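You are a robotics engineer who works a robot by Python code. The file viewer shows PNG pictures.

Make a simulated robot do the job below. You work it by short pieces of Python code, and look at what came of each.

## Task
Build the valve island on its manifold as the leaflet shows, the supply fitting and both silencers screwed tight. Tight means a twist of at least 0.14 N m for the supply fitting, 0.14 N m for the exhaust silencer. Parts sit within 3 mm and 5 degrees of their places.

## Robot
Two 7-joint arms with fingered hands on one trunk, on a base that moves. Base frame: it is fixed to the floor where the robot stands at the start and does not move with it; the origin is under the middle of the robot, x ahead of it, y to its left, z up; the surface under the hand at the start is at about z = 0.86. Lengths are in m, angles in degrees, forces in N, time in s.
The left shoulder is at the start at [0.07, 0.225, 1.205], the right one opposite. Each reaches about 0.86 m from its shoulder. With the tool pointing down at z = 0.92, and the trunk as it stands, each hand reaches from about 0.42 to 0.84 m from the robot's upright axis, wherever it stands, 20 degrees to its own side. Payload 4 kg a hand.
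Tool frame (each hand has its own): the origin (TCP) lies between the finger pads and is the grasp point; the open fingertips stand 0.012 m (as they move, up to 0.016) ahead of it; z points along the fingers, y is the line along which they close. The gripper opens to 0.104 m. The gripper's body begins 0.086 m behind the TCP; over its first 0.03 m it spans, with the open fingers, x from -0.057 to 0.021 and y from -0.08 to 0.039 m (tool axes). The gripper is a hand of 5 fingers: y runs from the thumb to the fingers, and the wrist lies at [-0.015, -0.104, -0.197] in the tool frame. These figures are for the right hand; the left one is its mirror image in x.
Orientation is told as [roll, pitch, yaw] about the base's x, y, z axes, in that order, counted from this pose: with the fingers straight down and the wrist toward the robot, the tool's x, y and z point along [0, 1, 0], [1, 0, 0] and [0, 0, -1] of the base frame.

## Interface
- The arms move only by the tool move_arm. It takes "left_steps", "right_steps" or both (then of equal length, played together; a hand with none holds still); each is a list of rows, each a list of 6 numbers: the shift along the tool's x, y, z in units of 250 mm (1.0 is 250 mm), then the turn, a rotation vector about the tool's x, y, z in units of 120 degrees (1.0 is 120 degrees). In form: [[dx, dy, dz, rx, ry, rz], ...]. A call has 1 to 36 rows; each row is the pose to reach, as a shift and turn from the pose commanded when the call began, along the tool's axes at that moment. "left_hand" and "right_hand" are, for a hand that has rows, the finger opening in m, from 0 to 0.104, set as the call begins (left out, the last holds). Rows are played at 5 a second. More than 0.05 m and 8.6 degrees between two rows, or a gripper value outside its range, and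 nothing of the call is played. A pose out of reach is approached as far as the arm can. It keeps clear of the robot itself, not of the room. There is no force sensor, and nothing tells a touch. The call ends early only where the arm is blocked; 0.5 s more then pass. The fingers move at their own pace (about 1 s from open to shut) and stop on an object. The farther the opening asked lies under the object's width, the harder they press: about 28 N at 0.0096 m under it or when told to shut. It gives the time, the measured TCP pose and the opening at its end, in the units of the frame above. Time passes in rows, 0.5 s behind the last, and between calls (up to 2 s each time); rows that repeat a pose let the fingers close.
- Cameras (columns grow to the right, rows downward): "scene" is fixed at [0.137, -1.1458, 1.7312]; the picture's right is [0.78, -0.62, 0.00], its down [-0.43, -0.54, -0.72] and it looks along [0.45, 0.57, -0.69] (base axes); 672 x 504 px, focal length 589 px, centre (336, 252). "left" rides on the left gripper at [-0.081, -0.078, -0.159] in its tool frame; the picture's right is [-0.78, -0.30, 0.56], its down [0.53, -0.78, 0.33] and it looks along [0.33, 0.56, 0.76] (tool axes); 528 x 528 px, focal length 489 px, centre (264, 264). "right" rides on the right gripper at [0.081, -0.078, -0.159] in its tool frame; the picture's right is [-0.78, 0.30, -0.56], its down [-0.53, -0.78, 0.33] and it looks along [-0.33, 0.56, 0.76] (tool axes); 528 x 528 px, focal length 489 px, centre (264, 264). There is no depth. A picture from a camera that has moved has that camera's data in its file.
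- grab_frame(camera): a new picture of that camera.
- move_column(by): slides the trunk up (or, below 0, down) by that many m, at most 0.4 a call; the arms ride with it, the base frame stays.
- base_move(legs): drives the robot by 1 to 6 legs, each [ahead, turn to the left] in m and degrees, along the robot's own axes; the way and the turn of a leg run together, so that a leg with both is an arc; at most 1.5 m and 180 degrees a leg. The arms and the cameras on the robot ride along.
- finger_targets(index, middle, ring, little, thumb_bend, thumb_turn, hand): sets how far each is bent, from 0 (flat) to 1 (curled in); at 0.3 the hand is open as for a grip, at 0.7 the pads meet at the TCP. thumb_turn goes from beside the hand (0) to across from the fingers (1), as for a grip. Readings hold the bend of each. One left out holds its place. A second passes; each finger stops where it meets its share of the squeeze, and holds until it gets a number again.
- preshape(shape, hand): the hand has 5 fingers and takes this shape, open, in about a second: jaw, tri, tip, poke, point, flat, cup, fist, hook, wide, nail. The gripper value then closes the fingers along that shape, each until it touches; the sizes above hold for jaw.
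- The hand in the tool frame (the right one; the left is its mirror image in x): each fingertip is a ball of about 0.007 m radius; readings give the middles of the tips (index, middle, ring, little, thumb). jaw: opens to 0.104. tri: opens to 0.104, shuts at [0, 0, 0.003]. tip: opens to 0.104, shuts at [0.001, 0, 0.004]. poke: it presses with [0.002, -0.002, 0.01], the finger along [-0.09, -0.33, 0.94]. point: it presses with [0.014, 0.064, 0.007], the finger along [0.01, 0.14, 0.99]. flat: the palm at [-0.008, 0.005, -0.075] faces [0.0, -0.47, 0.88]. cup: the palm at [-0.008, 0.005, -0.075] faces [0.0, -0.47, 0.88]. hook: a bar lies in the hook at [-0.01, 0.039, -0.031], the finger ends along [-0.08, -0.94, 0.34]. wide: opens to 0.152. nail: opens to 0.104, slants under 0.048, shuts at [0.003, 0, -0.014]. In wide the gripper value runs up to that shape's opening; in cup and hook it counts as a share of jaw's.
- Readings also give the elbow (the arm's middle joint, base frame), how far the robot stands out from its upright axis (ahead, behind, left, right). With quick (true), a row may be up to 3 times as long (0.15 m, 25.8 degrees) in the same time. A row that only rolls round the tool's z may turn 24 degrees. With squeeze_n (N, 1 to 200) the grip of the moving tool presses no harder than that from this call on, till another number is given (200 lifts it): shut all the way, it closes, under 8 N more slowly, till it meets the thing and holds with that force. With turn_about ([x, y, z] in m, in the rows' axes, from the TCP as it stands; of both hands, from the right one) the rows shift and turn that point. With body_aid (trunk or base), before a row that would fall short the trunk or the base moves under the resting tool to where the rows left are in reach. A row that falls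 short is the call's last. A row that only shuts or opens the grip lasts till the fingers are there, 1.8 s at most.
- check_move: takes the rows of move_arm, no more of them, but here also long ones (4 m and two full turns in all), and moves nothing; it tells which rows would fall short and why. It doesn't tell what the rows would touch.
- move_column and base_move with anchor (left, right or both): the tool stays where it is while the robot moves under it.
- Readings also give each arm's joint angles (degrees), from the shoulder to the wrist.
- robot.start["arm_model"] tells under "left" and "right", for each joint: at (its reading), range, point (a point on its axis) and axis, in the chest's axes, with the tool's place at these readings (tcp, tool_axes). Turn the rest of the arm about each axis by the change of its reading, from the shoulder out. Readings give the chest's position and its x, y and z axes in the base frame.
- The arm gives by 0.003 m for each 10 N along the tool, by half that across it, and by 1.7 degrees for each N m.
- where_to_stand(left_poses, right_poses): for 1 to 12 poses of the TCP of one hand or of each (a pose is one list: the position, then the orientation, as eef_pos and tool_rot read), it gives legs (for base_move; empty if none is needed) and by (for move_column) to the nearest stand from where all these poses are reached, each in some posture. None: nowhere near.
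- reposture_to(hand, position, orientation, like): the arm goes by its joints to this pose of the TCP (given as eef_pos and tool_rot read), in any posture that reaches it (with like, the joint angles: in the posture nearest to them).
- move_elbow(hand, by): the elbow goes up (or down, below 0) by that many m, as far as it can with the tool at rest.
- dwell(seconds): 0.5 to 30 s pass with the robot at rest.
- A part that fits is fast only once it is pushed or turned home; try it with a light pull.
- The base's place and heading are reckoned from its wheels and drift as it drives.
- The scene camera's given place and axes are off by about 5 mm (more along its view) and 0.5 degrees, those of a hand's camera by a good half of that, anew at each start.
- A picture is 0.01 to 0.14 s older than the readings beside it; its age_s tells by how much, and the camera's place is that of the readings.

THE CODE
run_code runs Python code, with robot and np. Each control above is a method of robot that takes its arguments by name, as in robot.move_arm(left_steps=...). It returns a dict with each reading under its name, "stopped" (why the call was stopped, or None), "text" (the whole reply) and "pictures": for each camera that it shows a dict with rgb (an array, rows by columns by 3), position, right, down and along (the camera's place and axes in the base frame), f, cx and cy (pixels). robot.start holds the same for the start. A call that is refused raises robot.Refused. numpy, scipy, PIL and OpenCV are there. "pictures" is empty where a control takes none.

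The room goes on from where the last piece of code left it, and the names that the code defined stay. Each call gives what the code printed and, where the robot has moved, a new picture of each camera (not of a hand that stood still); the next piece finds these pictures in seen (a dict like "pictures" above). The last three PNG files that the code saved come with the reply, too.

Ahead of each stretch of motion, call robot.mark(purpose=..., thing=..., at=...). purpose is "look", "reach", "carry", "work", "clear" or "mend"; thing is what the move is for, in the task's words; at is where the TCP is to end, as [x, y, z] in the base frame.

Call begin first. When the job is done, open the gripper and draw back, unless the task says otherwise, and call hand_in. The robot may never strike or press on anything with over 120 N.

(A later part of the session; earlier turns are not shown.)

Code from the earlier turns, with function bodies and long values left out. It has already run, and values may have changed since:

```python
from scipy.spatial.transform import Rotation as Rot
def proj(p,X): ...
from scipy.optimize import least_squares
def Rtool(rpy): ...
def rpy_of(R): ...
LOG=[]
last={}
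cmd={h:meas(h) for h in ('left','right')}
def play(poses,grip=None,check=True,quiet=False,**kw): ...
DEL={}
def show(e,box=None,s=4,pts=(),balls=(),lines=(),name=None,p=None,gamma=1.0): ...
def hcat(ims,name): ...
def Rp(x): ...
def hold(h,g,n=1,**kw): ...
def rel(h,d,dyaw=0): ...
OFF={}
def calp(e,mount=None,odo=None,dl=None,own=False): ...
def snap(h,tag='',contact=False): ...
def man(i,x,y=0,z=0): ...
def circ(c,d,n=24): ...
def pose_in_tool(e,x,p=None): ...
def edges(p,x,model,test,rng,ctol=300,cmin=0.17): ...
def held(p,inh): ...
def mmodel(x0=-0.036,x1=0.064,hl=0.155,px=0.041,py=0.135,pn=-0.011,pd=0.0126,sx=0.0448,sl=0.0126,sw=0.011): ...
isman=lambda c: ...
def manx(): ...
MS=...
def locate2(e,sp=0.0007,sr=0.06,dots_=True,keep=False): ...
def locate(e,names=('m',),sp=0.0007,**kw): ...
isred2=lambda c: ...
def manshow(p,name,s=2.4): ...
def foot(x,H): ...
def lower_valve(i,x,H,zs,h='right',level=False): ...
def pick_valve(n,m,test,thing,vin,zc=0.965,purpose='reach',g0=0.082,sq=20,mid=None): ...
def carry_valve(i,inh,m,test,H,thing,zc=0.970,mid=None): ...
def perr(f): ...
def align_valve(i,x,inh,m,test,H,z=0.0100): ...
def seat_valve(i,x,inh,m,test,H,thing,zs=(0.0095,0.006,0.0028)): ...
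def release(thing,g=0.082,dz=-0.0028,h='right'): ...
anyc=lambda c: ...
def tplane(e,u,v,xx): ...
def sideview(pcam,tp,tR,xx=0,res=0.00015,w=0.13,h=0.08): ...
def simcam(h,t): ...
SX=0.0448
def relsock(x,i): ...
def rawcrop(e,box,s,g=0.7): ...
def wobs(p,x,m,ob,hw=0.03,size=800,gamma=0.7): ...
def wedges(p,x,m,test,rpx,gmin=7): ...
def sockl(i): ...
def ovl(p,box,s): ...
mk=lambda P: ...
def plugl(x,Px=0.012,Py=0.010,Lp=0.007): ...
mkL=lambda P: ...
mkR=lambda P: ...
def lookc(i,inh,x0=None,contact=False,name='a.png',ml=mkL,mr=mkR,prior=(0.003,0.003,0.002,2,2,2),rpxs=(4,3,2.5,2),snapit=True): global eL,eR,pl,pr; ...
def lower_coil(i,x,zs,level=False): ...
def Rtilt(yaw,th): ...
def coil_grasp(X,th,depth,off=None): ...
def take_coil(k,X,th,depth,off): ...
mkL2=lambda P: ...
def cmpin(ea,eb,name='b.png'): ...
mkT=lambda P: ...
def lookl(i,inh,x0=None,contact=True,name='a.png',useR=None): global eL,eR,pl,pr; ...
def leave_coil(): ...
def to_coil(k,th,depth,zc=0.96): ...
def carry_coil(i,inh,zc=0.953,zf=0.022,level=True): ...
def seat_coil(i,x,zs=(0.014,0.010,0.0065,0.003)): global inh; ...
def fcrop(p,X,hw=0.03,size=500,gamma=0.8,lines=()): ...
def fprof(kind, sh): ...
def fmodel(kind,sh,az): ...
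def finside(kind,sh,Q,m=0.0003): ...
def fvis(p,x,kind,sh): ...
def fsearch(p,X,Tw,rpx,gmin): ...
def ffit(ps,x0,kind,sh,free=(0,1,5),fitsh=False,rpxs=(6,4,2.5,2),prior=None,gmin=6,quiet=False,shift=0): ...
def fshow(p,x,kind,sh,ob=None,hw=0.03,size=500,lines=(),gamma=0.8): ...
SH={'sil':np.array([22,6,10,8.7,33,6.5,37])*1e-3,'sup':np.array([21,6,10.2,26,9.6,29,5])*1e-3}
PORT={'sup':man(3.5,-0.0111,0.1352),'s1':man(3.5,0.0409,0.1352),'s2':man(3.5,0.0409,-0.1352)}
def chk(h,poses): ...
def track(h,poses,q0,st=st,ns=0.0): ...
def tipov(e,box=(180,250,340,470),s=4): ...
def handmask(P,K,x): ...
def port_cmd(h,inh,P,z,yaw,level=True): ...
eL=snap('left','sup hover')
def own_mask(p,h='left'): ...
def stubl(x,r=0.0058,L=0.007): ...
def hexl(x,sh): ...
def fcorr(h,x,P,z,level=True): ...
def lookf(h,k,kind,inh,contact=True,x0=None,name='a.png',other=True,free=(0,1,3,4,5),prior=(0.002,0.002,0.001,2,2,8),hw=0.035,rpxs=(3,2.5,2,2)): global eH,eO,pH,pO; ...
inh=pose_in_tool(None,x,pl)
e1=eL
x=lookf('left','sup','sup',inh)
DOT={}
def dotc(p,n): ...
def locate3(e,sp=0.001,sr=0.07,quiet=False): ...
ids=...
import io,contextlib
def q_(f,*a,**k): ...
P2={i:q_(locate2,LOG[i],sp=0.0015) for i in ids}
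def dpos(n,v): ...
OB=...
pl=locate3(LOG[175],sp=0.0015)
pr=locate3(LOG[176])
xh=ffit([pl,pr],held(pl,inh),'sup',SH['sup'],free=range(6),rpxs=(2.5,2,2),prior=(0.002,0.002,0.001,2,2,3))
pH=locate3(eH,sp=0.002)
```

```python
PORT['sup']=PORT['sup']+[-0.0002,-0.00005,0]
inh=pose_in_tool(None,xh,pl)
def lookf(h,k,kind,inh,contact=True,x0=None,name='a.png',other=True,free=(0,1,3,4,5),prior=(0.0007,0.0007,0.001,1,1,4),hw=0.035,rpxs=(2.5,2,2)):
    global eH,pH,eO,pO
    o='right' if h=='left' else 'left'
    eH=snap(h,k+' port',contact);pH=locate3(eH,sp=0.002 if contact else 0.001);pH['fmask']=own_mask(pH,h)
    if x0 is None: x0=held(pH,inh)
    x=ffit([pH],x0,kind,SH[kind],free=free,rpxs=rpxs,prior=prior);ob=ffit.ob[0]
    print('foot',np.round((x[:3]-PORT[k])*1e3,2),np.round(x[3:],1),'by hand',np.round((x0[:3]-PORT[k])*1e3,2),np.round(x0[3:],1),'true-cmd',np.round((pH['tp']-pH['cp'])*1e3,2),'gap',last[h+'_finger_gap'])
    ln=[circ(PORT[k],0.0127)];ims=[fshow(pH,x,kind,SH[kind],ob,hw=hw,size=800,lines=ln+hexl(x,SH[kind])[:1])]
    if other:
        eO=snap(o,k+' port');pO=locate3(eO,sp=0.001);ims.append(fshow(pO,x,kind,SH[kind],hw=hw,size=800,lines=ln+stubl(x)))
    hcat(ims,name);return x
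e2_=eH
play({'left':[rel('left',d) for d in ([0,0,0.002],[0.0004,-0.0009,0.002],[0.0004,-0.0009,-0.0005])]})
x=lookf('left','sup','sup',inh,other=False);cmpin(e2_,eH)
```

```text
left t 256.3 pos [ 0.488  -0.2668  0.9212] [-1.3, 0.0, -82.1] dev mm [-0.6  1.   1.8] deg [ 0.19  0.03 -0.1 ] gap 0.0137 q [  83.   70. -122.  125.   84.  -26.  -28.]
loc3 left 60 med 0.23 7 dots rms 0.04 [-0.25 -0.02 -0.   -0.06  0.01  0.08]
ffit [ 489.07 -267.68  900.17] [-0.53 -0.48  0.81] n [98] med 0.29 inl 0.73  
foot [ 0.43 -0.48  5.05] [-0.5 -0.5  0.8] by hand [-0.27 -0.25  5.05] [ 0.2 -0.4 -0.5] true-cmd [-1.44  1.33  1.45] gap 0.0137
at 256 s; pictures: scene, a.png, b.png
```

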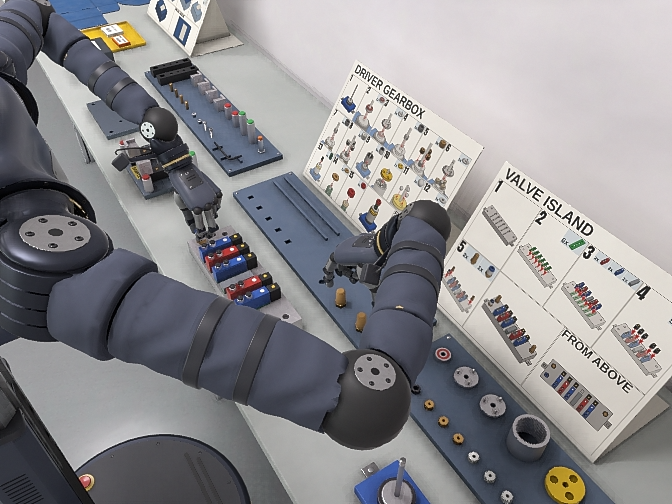

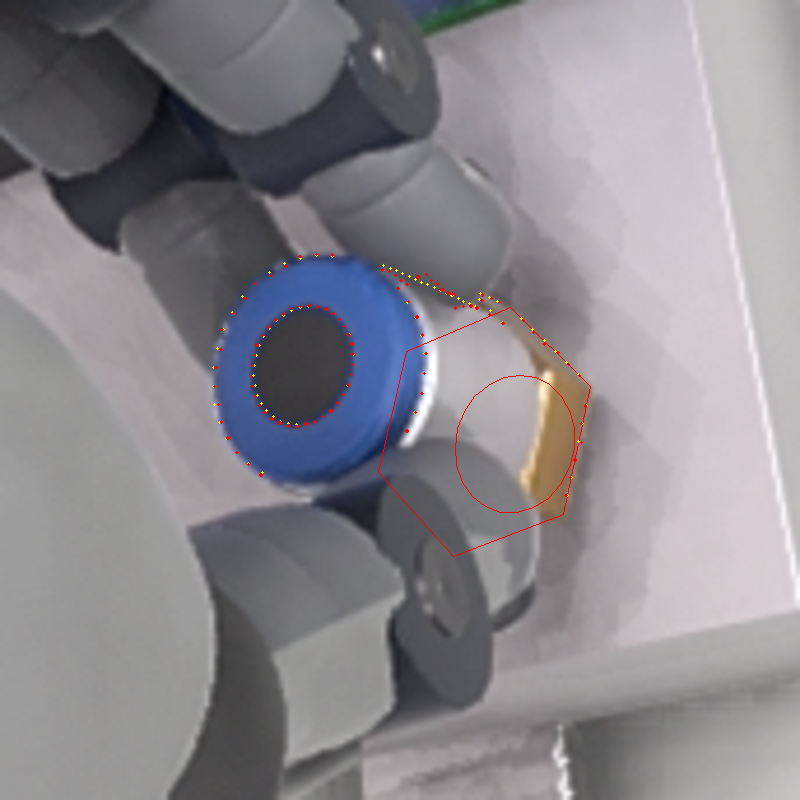

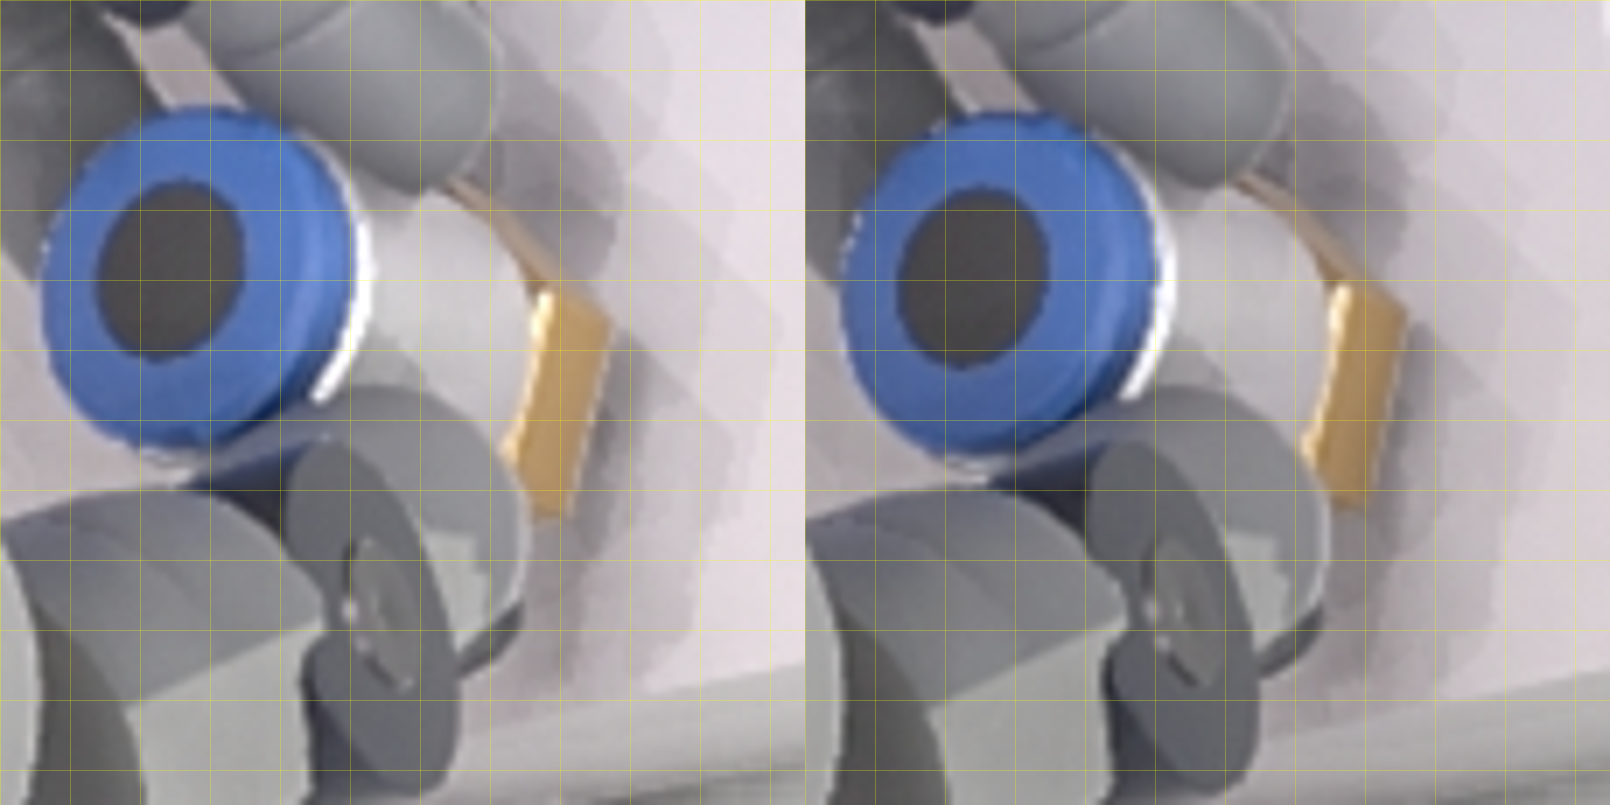

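```python
e2_=eH
play({'left':[rel('left',d) for d in ([0,0.0001,-0.0015],[0,0.0002,-0.003])]})
x=lookf('left','sup','sup',inh,other=False);cmpin(e2_,eH)
```

```text
left t 256.9 pos [ 0.4876 -0.2672  0.9206] [-1.2, -0.2, -82.1] dev mm [-1.   0.4  4.2] deg [ 0.01 -0.1  -0.1 ] gap 0.0132 q [  83.   70. -122.  125.   84.  -26.  -28.]
loc3 left 65 med 0.19 7 dots rms 0.04 [-0.42  0.15 -0.35  0.03 -0.02  0.09]
ffit [ 489.28 -267.89  899.69] [-0.52 -0.41  0.55] n [98] med 0.32 inl 0.72  
foot [ 0.64 -0.69  4.57] [-0.5 -0.4  0.6] by hand [-0.18 -0.53  4.57] [ 0.  -0.6 -0.4] true-cmd [-1.39  0.92  3.96] gap 0.0132
at 257 s; pictures: scene, a.png, b.png
```

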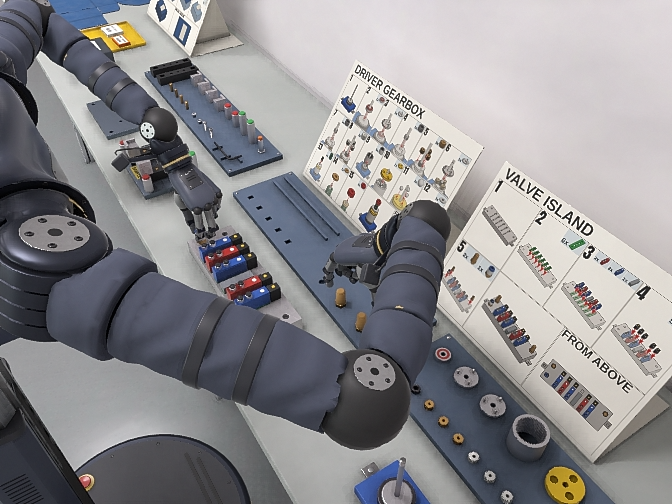

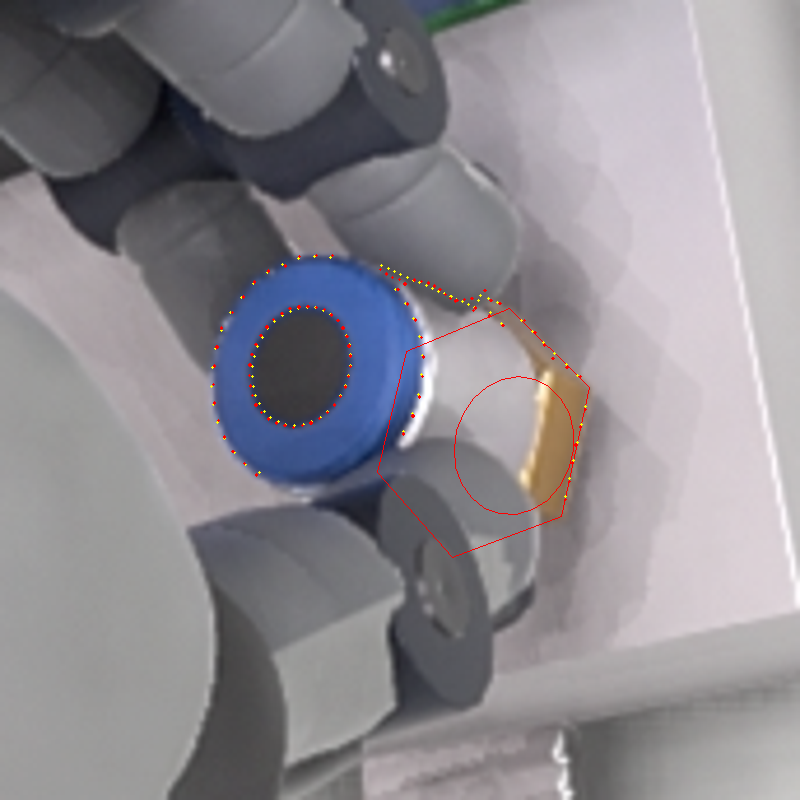

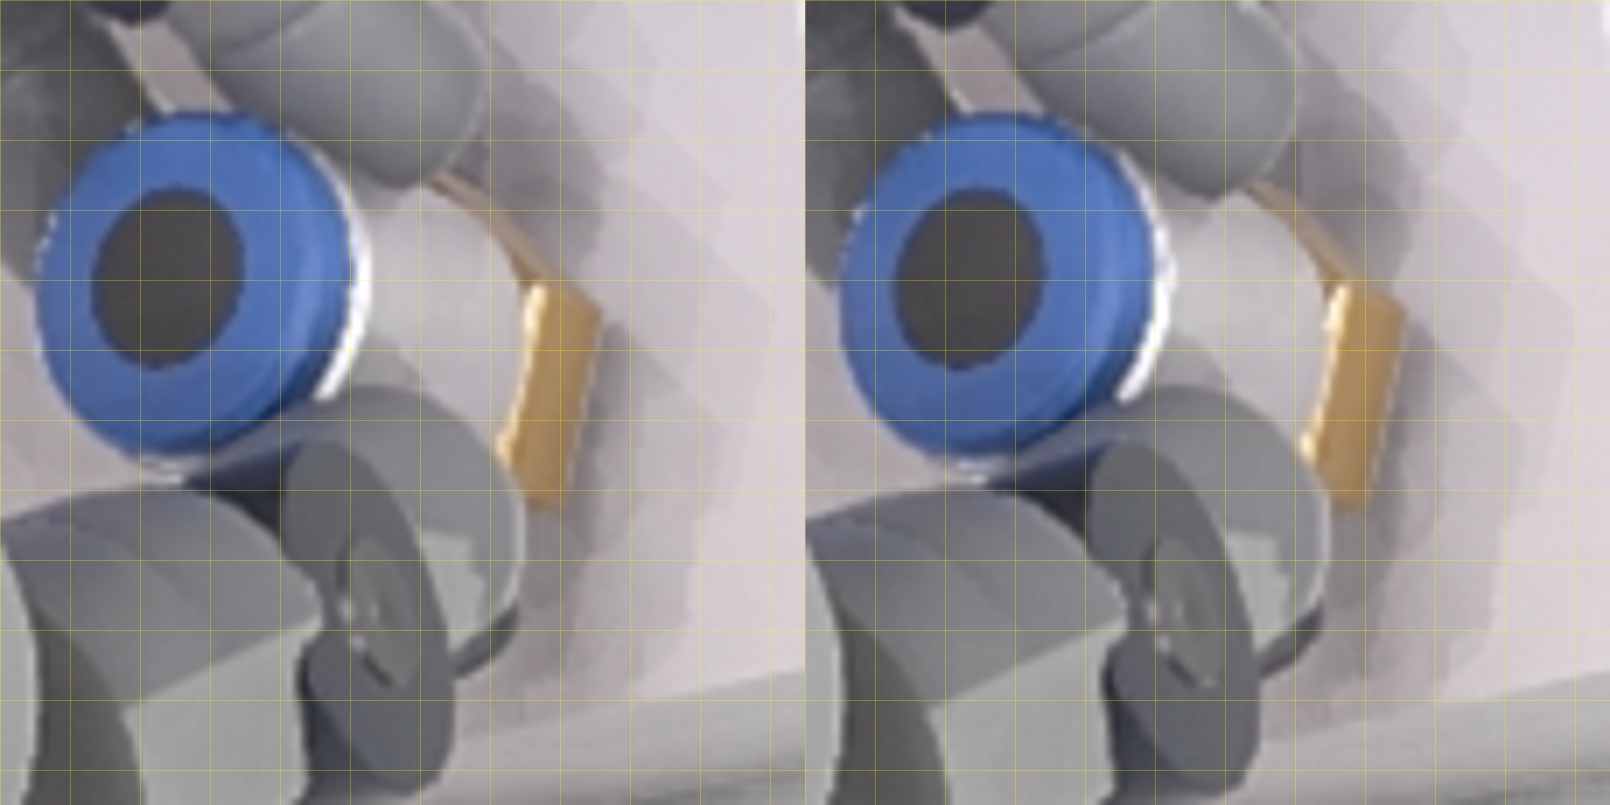

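```python
OFFP={'left':np.array([-0.0009,0.0010,0.0014]),'right':np.array([0,-0.0008,0.0007])}
def ease(n,r=1.5):
    tt=np.linspace(0,n,n*50+1);sp=np.minimum(1,np.minimum(tt,n-tt)/r+1e-6);ss=np.r_[0,np.cumsum((sp[1:]+sp[:-1])/2)];return (ss/ss[-1])[50::50]
def turn_rows(h,P,ang,dz=0,w=12,start=None):
    s0=start or cmd[h];n=int(np.ceil(abs(ang)/w+1.5));o=OFFP[h];out=[]
    for f in ease(n):
        Q=Rot.from_euler('z',ang*f,degrees=True).as_matrix();out.append((P+Q@(s0[0]+o-P)-o+[0,0,dz*f],Q@s0[1]))
    return out
def turn(h,k,ang,dz=0,w=12,g=None,**kw):
    try: return play({h:turn_rows(h,PORT[k],ang,dz,w)},None if g is None else {h:g},**kw)
    except robot.Refused as ex:
        print('refused',ex);return play({h:turn_rows(h,PORT[k],ang,dz,8.4)},None if g is None else {h:g},**kw)
inh=pose_in_tool(None,x,pH);e2_=eH
robot.mark(purpose='work',thing='supply fitting',at=list(map(float,cmd['left'][0])))
turn('left','sup',-158,dz=0.0003)
x=lookf('left','sup','sup',inh,other=False);cmpin(e2_,eH);print(last['left_fingertips'])
```

```text
left t 260.3 pos [ 0.4914 -0.268   0.9206] [-1.5, -0.2, 120.1] dev mm [0.8 0.4 3.9] deg [ 0.11 -0.17  0.1 ] gap 0.0125 q [  86.   27. -122.  112.   92.  -92. -148.]
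loc3 left 22 med 1.02 0 dots rms 0.00 [-1.72  1.42 -0.97  0.    0.   -0.01]
ffit [ 488.15 -265.57  898.18] [  -0.58   -0.1  -157.02] n [90] med 0.42 inl 0.60  
foot [-0.49  1.63  3.07] [  -0.6   -0.1 -157. ] by hand [-0.39  1.7   3.07] [  -0.5   -0.  -157.4] true-cmd [-0.15  2.54  2.17] gap 0.0125
[[-0.0083, 0.0104, 0.0027], [0.0098, 0.0127, 0.0025], [0.0257, -0.0052, -0.0659], [0.0374, -0.0055, -0.0711], [-0.0008, -0.0129, 0.0025]]
at 260 s; pictures: scene, left, a.png, b.png
```

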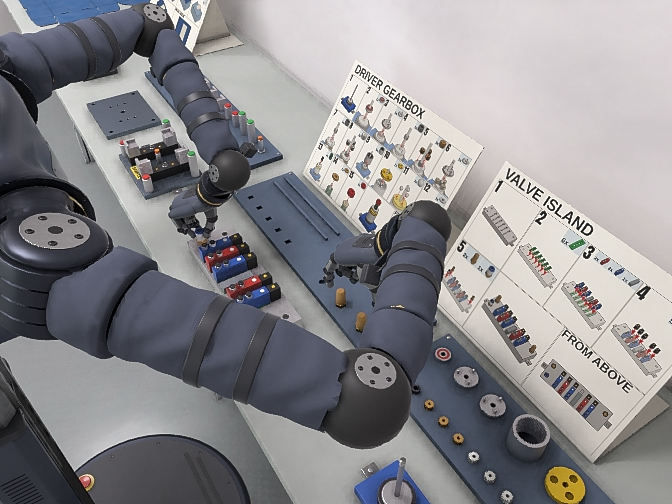

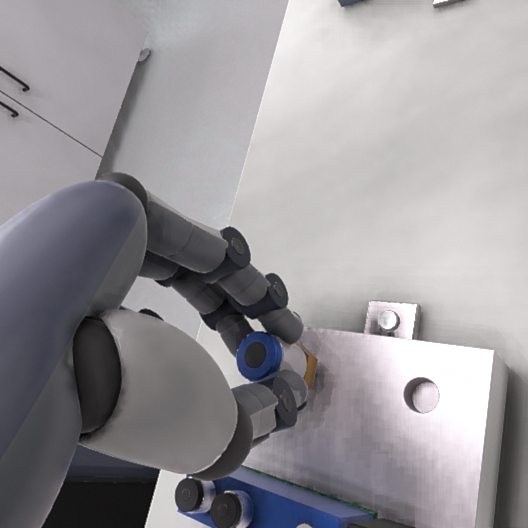

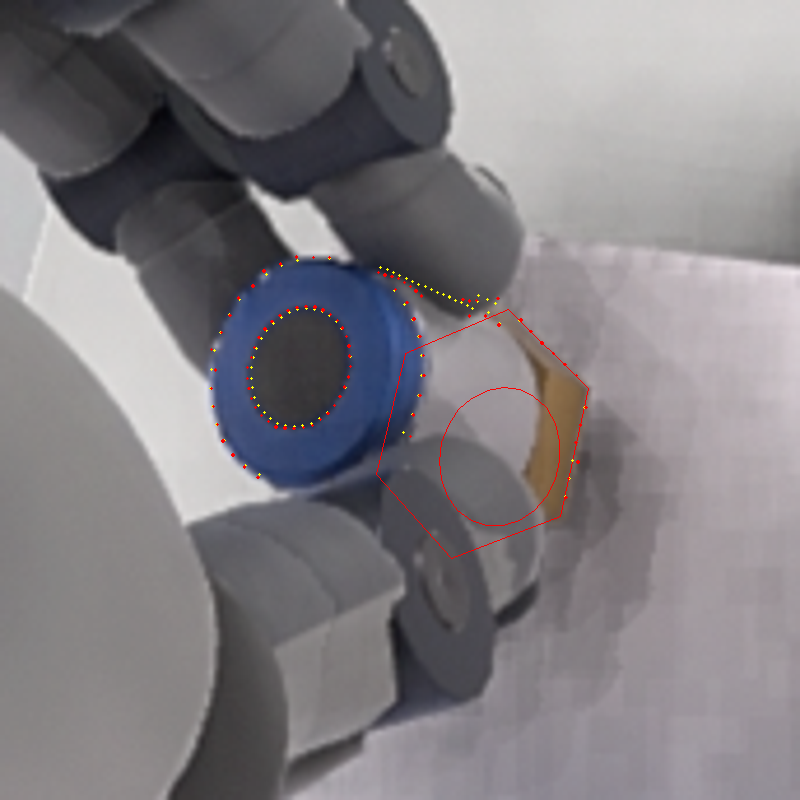

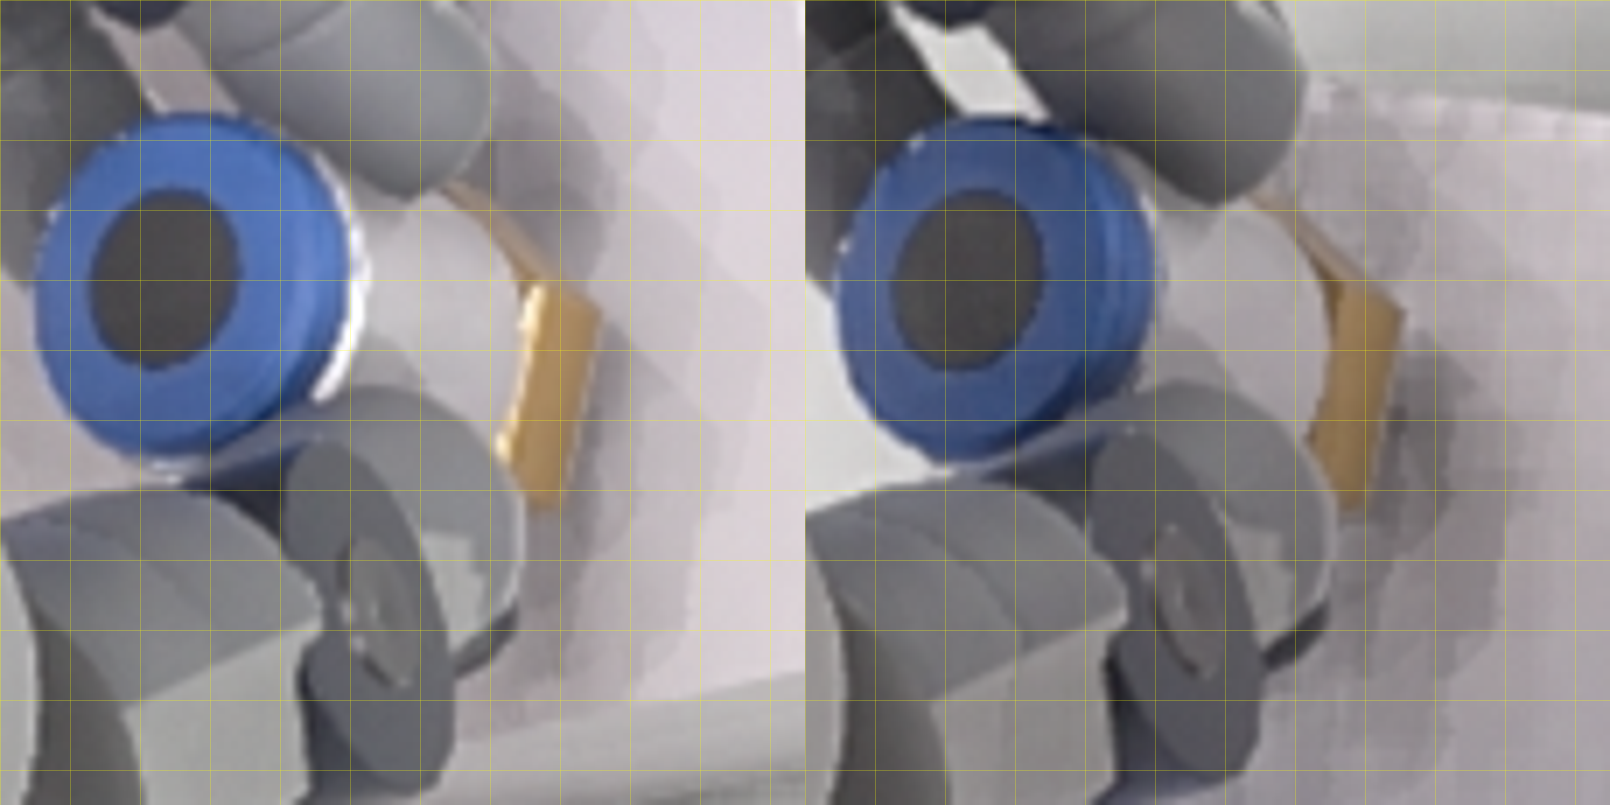

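```python
def grip_cmd(h,k,zf,yaw,inpos):
    R=Rtool([0,0,yaw]);return (PORT[k]+[0,0,zf]-R@np.array(inpos)-OFFP[h],R)
def wind_back(h,k,zf,yaw,inpos,g=0.027,w=15):
    """open, then turn the hand back round the fitting to the grip pose"""
    t=grip_cmd(h,k,zf,yaw,inpos);s0=cmd[h];y0=rpy_of(s0[1])[2];ang=(yaw-y0)%360
    rows=turn_rows(h,PORT[k],ang,0,w);eP=t[0]-rows[-1][0];eR=Rot.from_matrix(rows[-1][1].T@t[1]).as_rotvec();n=len(rows)
    eT=rows[-1][1].T@eP
    out=[s0]+[(p_+R_@eT*min(1,(j+1)/n*1.5),R_@Rot.from_rotvec(eR*(j+1)/n).as_matrix()) for j,(p_,R_) in enumerate(rows)]
    return play({h:out},{h:g})
def lookp(h,k,kind,zf,yaw,contact=False,name='a.png',rpxs=(5,3,2.5,2),hw=0.035):
    """fitting standing in its port: height and heading from the hand's own camera"""
    global eH,pH
    eH=snap(h,k+' port',contact);pH=locate3(eH,sp=0.002 if contact else 0.001);pH['fmask']=own_mask(pH,h)
    x0=np.r_[PORT[k]+[0,0,zf],0,0,yaw]
    x=ffit([pH],x0,kind,SH[kind],free=(2,5),rpxs=rpxs,quiet=True)
    x=ffit([pH],x,kind,SH[kind],free=(0,1,2,5),rpxs=(2,2),prior=(0.0002,0.0002,0.01,1,1,30));ob=ffit.ob[0]
    print('foot',np.round((x[:3]-PORT[k])*1e3,2),'hex %.1f'%x[5],'in hand',np.round(pose_in_tool(None,x,pH)[0]*1e3,2),'hex-hand %.1f'%((x[5]-rpy_of(pH['tR'])[2]+30)%60-30),'true-cmd',np.round((pH['tp']-pH['cp'])*1e3,2),'yaw dev %.2f'%((rpy_of(pH['tR'])[2]-rpy_of(pH['cR'])[2]+180)%360-180))
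    fshow(pH,x,kind,SH[kind],ob,hw=hw,size=800,lines=hexl(x,SH[kind])[:1]).save(name);return x
for i in (179,180):
    q=locate3(LOG[i],sp=0.002);q['fmask']=own_mask(q);y=ffit([q],np.r_[PORT['sup']+[0,0,0.005],0,0,0],'sup',SH['sup'],free=(0,1,2,5),rpxs=(3,2,2),prior=(0.0002,0.0002,0.01,1,1,30));print(i,(y[:3]-PORT['sup'])*1e3,y[5])
INS=(0.0008,0.0010,0.022)
wind_back('left','sup',0.0043,-82,INS)
x=lookp('left','sup','sup',0.0043,0.5-158);print(last['left_fingertips'])
```

```text
loc3 left 60 med 0.23 7 dots rms 0.04 [-0.25 -0.02 -0.   -0.06  0.01  0.08]
ffit [ 488.63 -267.21  900.64] [0.   0.   2.58] n [99] med 0.24 inl 0.71  
179 [-0.0111 -0.0124  5.525 ] 2.575101161105156
loc3 left 65 med 0.19 7 dots rms 0.04 [-0.42  0.15 -0.35  0.03 -0.02  0.09]
ffit [ 488.61 -267.23  900.55] [ 0.    0.   -0.57] n [97] med 0.35 inl 0.72  
180 [-0.0318 -0.0278  5.4369] -0.5719021095654743
left t 264.4 pos [ 0.49   -0.2665  0.922 ] [-0.1, -0.1, -82.2] dev mm [1.4 0.8 2. ] deg [-0.11  0.09 -0.2 ] gap 0.0289 q [  80.   70. -120.  125.   80.  -26.  -27.]
loc3 left 65 med 0.15 7 dots rms 0.10 [-0.61 -0.24  0.87 -0.03 -0.02  0.07]
ffit [ 488.57 -267.23  899.9 ] [   0.      0.   -156.23] n [93] med 0.25 inl 0.85  
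foot [-0.06 -0.03  4.78] hex -156.2 in hand [ 0.54  0.97 22.26] hex-hand -14.1 true-cmd [-0.69  1.04  2.14] yaw dev -0.08
[[-0.0084, 0.0204, 0.0037], [0.0083, 0.02, 0.0042], [0.0252, -0.0064, -0.0562], [0.0357, -0.0079, -0.0624], [0.0002, -0.0223, 0.003]]
at 264 s; pictures: scene, left, a.png
```

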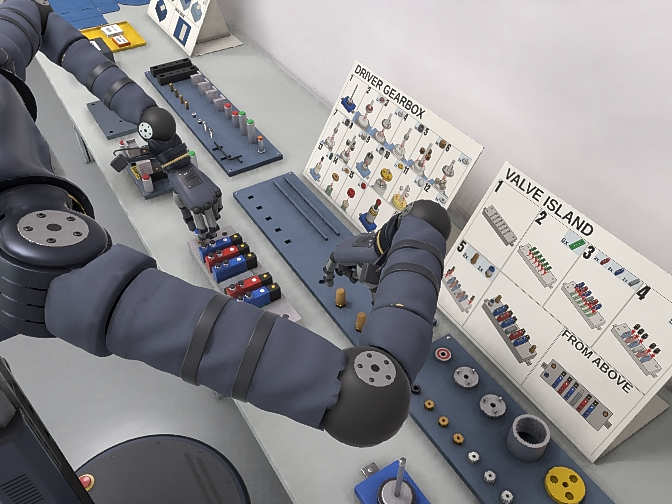

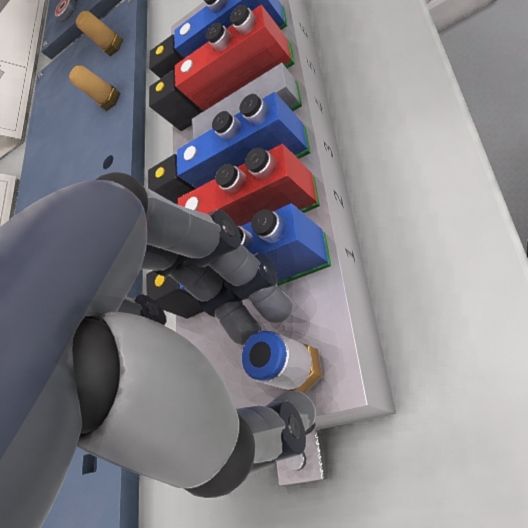

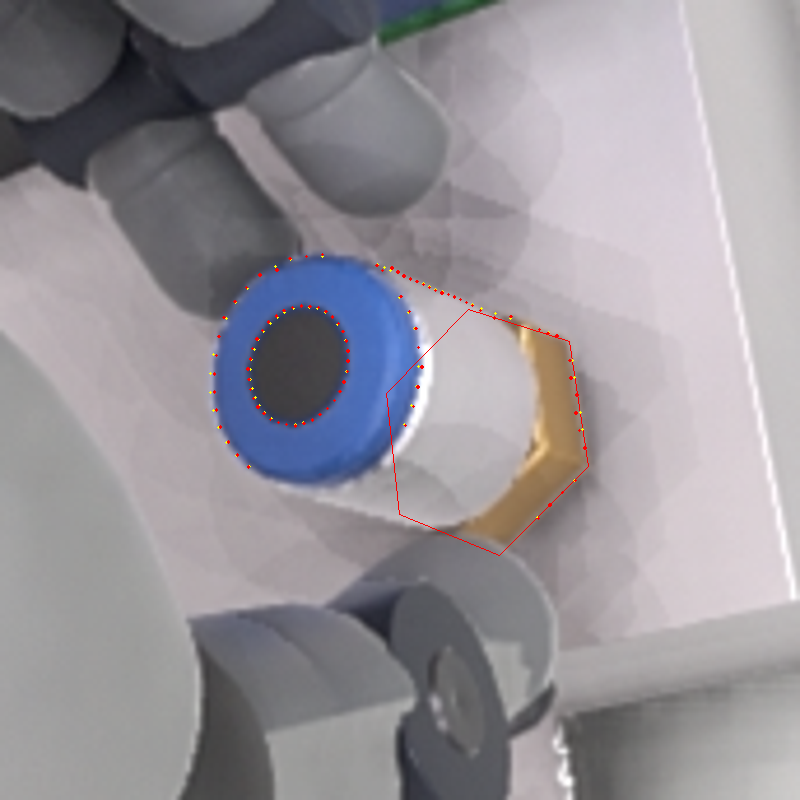

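```python
HIST={'sup':[(0,5.45),(158,4.78)]}
def stroke(h,k,kind,x,y0,y1,inpos,sq=20,pitch=0.0015,back=True,g=0.027,w=14):
    ya=rpy_of(cmd[h][1])[2];ang=-((ya-y1)%360);dz=pitch*ang/360
    hold(h,0,n=1,squeeze_n=sq,quiet=True)
    turn(h,k,ang,dz=dz-0.0008,w=w)
    e=snap(h,k+' end',True);print('   gap',last[h+'_finger_gap'],'tips',last[h+'_fingertips'][0],last[h+'_fingertips'][1],last[h+'_fingertips'][4])
    if not back: return e
    zf=max(0,x[2]-PORT[k][2]+dz)
    wind_back(h,k,zf,y0,inpos,g=g,w=18)
    y=lookp(h,k,kind,zf,x[5]+ang);HIST[k].append((HIST[k][-1][0]+x[5]-y[5],(y[2]-PORT[k][2])*1e3));return y
INS=(0.0008,0.0012,0.0215)
x=stroke('left','sup','sup',x,-72,-250,INS)
x=stroke('left','sup','sup',x,-72,-250,INS)
print(np.round(HIST['sup'],2))
```

```text
left t 268.9 pos [ 0.4921 -0.2678  0.9212] [0.0, -0.3, 109.7] dev mm [1.5 1.1 2.7] deg [ 0.28  0.1  -0.3 ] gap 0.0123 q [  87.   26. -124.  114.   88.  -93. -155.]
   gap 0.0123 tips [-0.0092, 0.0112, 0.0031] [0.0101, 0.0132, 0.0026] [-0.0004, -0.0133, 0.0018]
left t 272.8 pos [ 0.4892 -0.2656  0.9215] [0.0, -0.1, -72.0] dev mm [0.8 1.7 2.2] deg [-0.1  -0.03 -0.  ] gap 0.0284 q [  70.   72. -111.  128.   61.  -27.   -4.]
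loc3 left 63 med 0.20 6 dots rms 0.05 [-0.18  0.2   0.39 -0.03 -0.02 -0.  ]
ffit [ 488.6  -267.25  899.12] [   0.      0.   -317.94] n [95] med 0.29 inl 0.82  
foot [-0.04 -0.05  4.  ] hex -317.9 in hand [-0.15  1.53 21.76] hex-hand -6.0 true-cmd [-0.16  1.6   1.58] yaw dev 0.02
left t 277.9 pos [ 0.4911 -0.2678  0.9195] [0.1, -0.1, 109.6] dev mm [0.4 1.3 1.7] deg [ 0.06  0.13 -0.4 ] gap 0.0113 q [  84.   27. -121.  114.   86.  -95. -156.]
   gap 0.0113 tips [-0.0087, 0.0099, 0.0027] [0.009, 0.012, 0.0045] [0.0003, -0.0137, 0.0033]
left t 281.8 pos [ 0.4882 -0.2659  0.9206] [-0.1, -0.1, -72.2] dev mm [-0.2  1.4  2.1] deg [-0.13  0.06 -0.2 ] gap 0.0289 q [  69.   73. -110.  128.   61.  -27.   -5.]
loc3 left 60 med 0.21 6 dots rms 0.06 [-0.35 -0.11  0.55 -0.01 -0.04  0.07]
ffit [ 488.7  -267.2   898.18] [   0.      0.   -495.81] n [93] med 0.28 inl 0.77  
foot [ 0.06 -0.    3.07] hex -495.8 in hand [ 0.46  1.32 22.16] hex-hand -3.7 true-cmd [-0.55  1.28  1.87] yaw dev -0.10
[[  0.     5.45]
 [158.     4.78]
 [319.71   4.  ]
 [497.58   3.07]]
at 282 s; pictures: scene, left, a.png
```

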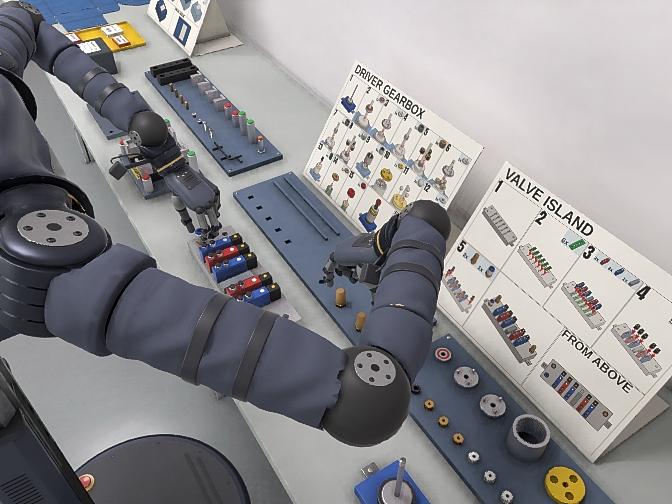

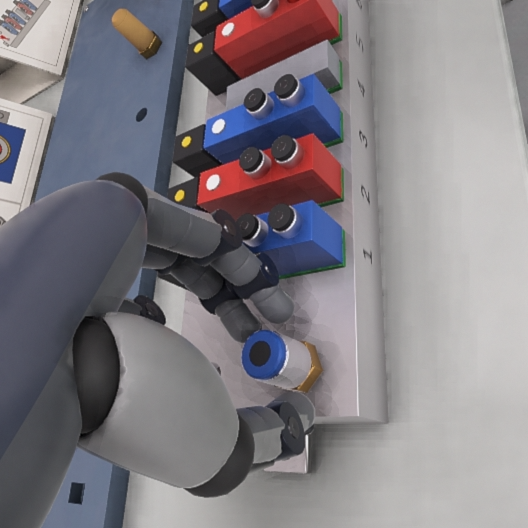

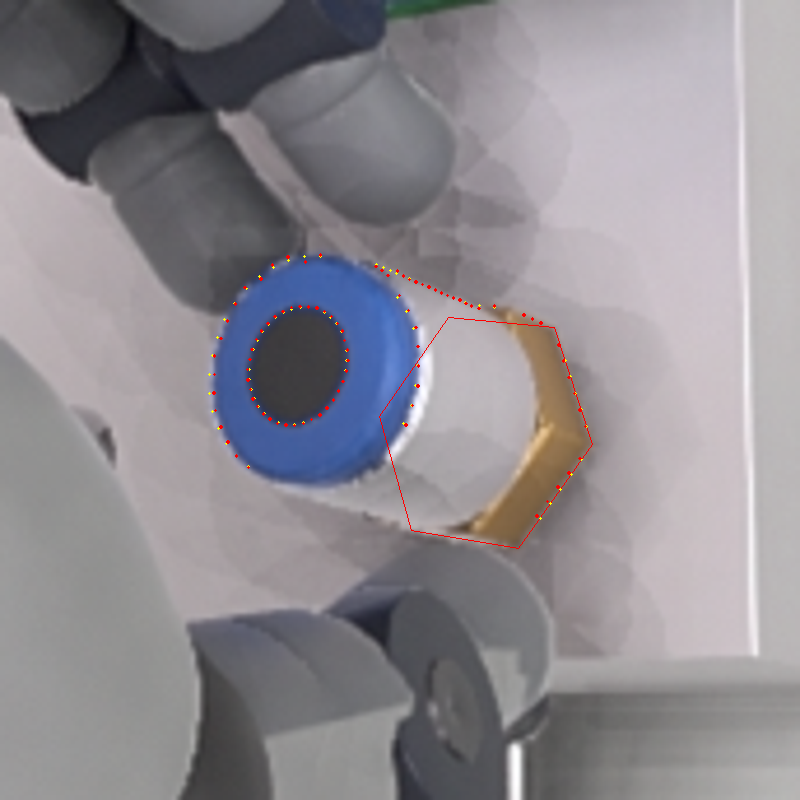

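```python
x=stroke('left','sup','sup',x,-72,-250,INS,pitch=0.00175)
x=stroke('left','sup','sup',x,-72,-250,INS,pitch=0.00175)
print(np.round(HIST['sup'],2))
```

```text
left t 286.4 pos [ 0.4922 -0.2693  0.9189] [-0.1, -0.1, 109.5] dev mm [ 1.5 -0.2  2.1] deg [ 0.13 -0.06 -0.5 ] gap 0.0112 q [  83.   28. -120.  113.   85.  -97. -156.]
   gap 0.0112 tips [-0.0091, 0.0106, 0.0039] [0.0098, 0.0127, 0.003] [0.0001, -0.0127, 0.0016]
left t 290.4 pos [ 0.4878 -0.2676  0.9192] [-0.2, -0.1, -71.9] dev mm [-0.6 -0.3  1.8] deg [-0.16  0.16  0.1 ] gap 0.0283 q [  68.   73. -109.  128.   61.  -27.   -4.]
loc3 left 62 med 0.21 6 dots rms 0.07 [-0.59  0.43  0.38  0.01 -0.01 -0.09]
ffit [ 488.65 -267.23  897.22] [   0.      0.   -673.52] n [95] med 0.28 inl 0.87  
foot [ 0.01 -0.03  2.1 ] hex -673.5 in hand [ 0.89  1.6  22.  ] hex-hand -1.6 true-cmd [-1.06  1.36  1.8 ] yaw dev 0.03
left t 295.3 pos [ 0.4932 -0.2686  0.919 ] [0.4, -0.3, 109.6] dev mm [2.5 0.5 3.2] deg [ 0.15  0.48 -0.4 ] gap 0.0123 q [  84.   28. -120.  114.   87.  -97. -156.]
   gap 0.0123 tips [-0.0091, 0.0107, 0.0024] [0.0103, 0.0136, 0.004] [0.0002, -0.0127, 0.0019]
left t 299.2 pos [ 0.4884 -0.2675  0.9182] [-0.1, -0.3, -72.0] dev mm [-0.  -0.2  1.7] deg [-0.32  0.   -0.  ] gap 0.0289 q [  66.   73. -106.  128.   62.  -28.   -5.]
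loc3 left 62 med 0.22 6 dots rms 0.08 [-0.73 -0.65  0.46 -0.   -0.04  0.09]
ffit [ 488.69 -267.21  896.31] [   0.      0.   -850.24] n [94] med 0.27 inl 0.86  
foot [ 0.05 -0.01  1.19] hex -850.2 in hand [ 0.95  0.44 21.75] hex-hand 1.7 true-cmd [-0.78  0.35  1.6 ] yaw dev 0.05
[[  0.     5.45]
 [158.     4.78]
 [319.71   4.  ]
 [497.58   3.07]
 [675.29   2.1 ]
 [852.01   1.19]]
at 299 s; pictures: scene, a.png
```

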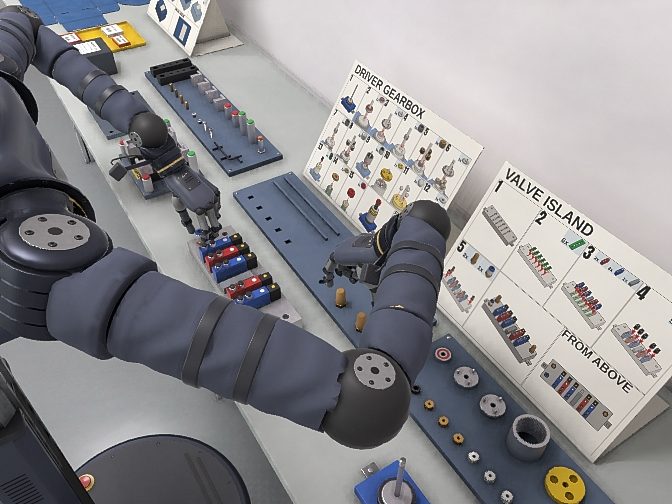

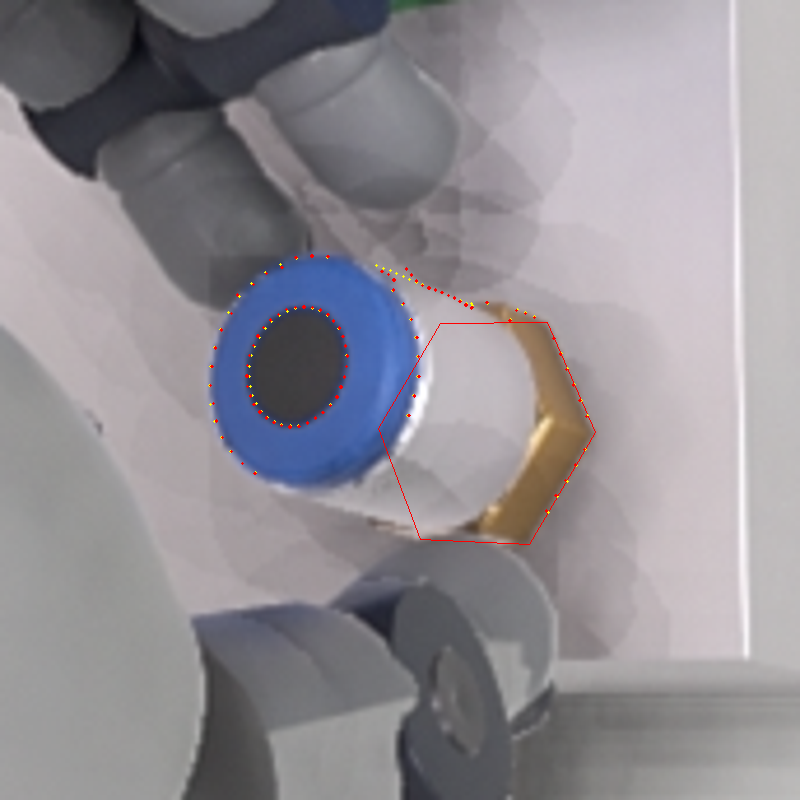

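```python
def inhand_hex(e,h,k,kind,zf,hexw,name='b.png'):
    p=calp(e);p['fmask']=own_mask(p,h);x0=np.r_[PORT[k]+[0,0,zf],0,0,hexw]
    y=ffit([p],x0,kind,SH[kind],free=(0,1),rpxs=(6,4,2.5),quiet=True);best=None
    for d in (0,15,30,45):
        y1=y.copy();y1[5]+=d;y1=ffit([p],y1,kind,SH[kind],free=(0,1,5),rpxs=(3,2,2),quiet=True,prior=(0.0005,0.0005,1,1,1,40));ob=ffit.ob[0]
        P_,T_,K_=fmodel(kind,SH[kind],ob[0]);m=K_[ob[1]]<=2;X=P_[ob[1]][m]@Rp(y1).T+y1[:3];sc=(np.linalg.norm(proj(p,X)-ob[2][m],axis=1)<0.6).sum()
        if best is None or sc>best[0]: best=(sc,y1,ob)
    sc,y,ob=best;y[5]=hexw+(y[5]-hexw+10)%60-10
    print('hex %.1f (lag %.1f)'%(y[5],y[5]-hexw),'score',sc,'yaw dev %.2f / read %.2f'%((rpy_of(p['tR'])[2]-rpy_of(e['cR'])[2]+180)%360-180,(last[h+'_tool_rot'][2]-rpy_of(e['cR'])[2]+180)%360-180))
    fshow(p,y,kind,SH[kind],ob,hw=0.035,size=800,lines=hexl(y,SH[kind])[:1]).save(name);return y
e=stroke('left','sup','sup',x,-72,-250,INS,pitch=0.0018,sq=200,back=False)
y=inhand_hex(e,'left','sup','sup',0.0003,x[5]-178)
```

```text
left t 304.1 pos [ 0.4925 -0.2698  0.9179] [0.3, -0.2, 109.6] dev mm [ 1.8 -0.7  3.1] deg [ 0.09  0.35 -0.4 ] gap 0.0106 q [  83.   28. -118.  114.   86.  -98. -156.]
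   gap 0.0106 tips [-0.0096, 0.0107, 0.003] [0.0097, 0.0149, 0.004] [-0.001, -0.0127, 0.0022]
hex -1032.5 (lag -4.3) score 0 yaw dev -0.38 / read -0.40
at 304 s; pictures: scene, left, b.png
```

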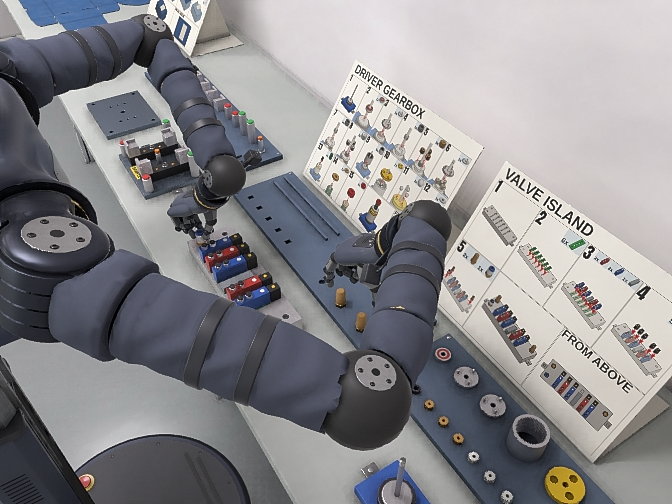

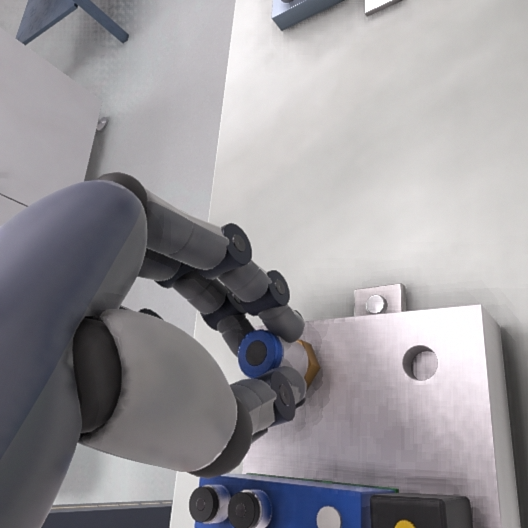

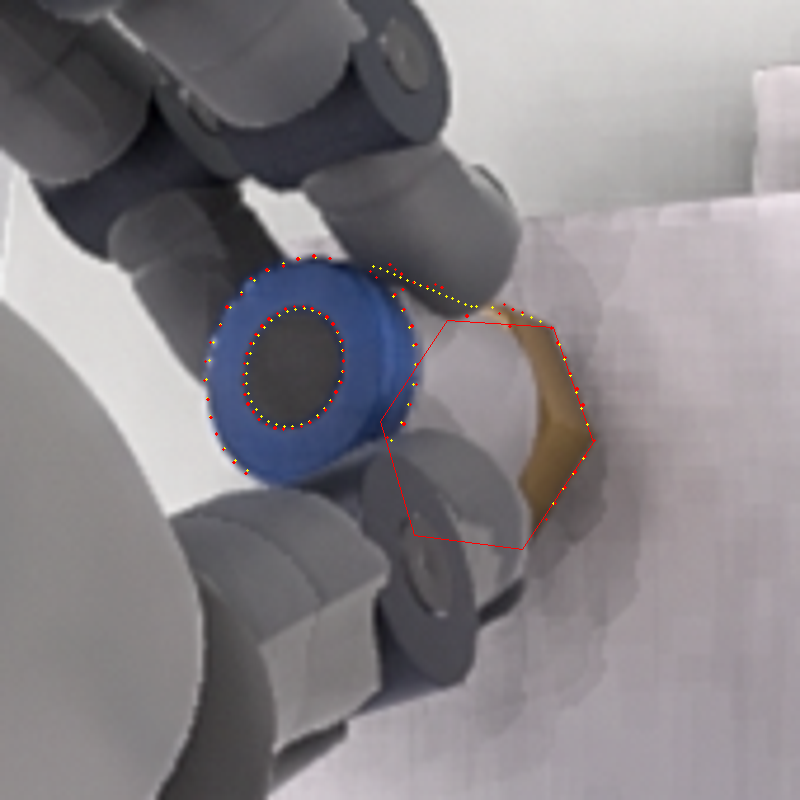

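```python
wind_back('left','sup',0.0003,-72,INS,w=18)
x0=x;x=lookp('left','sup','sup',0.0003,x[5]-178);HIST['sup'].append((HIST['sup'][-1][0]+x0[5]-x[5],(x[2]-PORT['sup'][2])*1e3));print(np.round(HIST['sup'],2))
```

```text
left t 308.6 pos [ 0.4874 -0.2667  0.9161] [0.0, -0.3, -72.1] dev mm [-1.   0.6  0.6] deg [-0.29 -0.09 -0.1 ] gap 0.0289 q [  68.   73. -108.  129.   62.  -28.   -5.]
loc3 left 57 med 0.23 6 dots rms 0.06 [-0.8  -0.43  0.09 -0.03 -0.01  0.06]
ffit [ 488.68 -267.18  895.58] [    0.       0.   -1029.64] n [96] med 0.24 inl 0.89  
foot [0.04 0.02 0.46] hex -1029.6 in hand [ 1.32  0.83 21.08] hex-hand 2.4 true-cmd [-1.27  0.63  1.13] yaw dev -0.06
[[   0.      5.45]
 [ 158.      4.78]
 [ 319.71    4.  ]
 [ 497.58    3.07]
 [ 675.29    2.1 ]
 [ 852.01    1.19]
 [1031.41    0.46]]
at 309 s; pictures: scene, left, a.png
```

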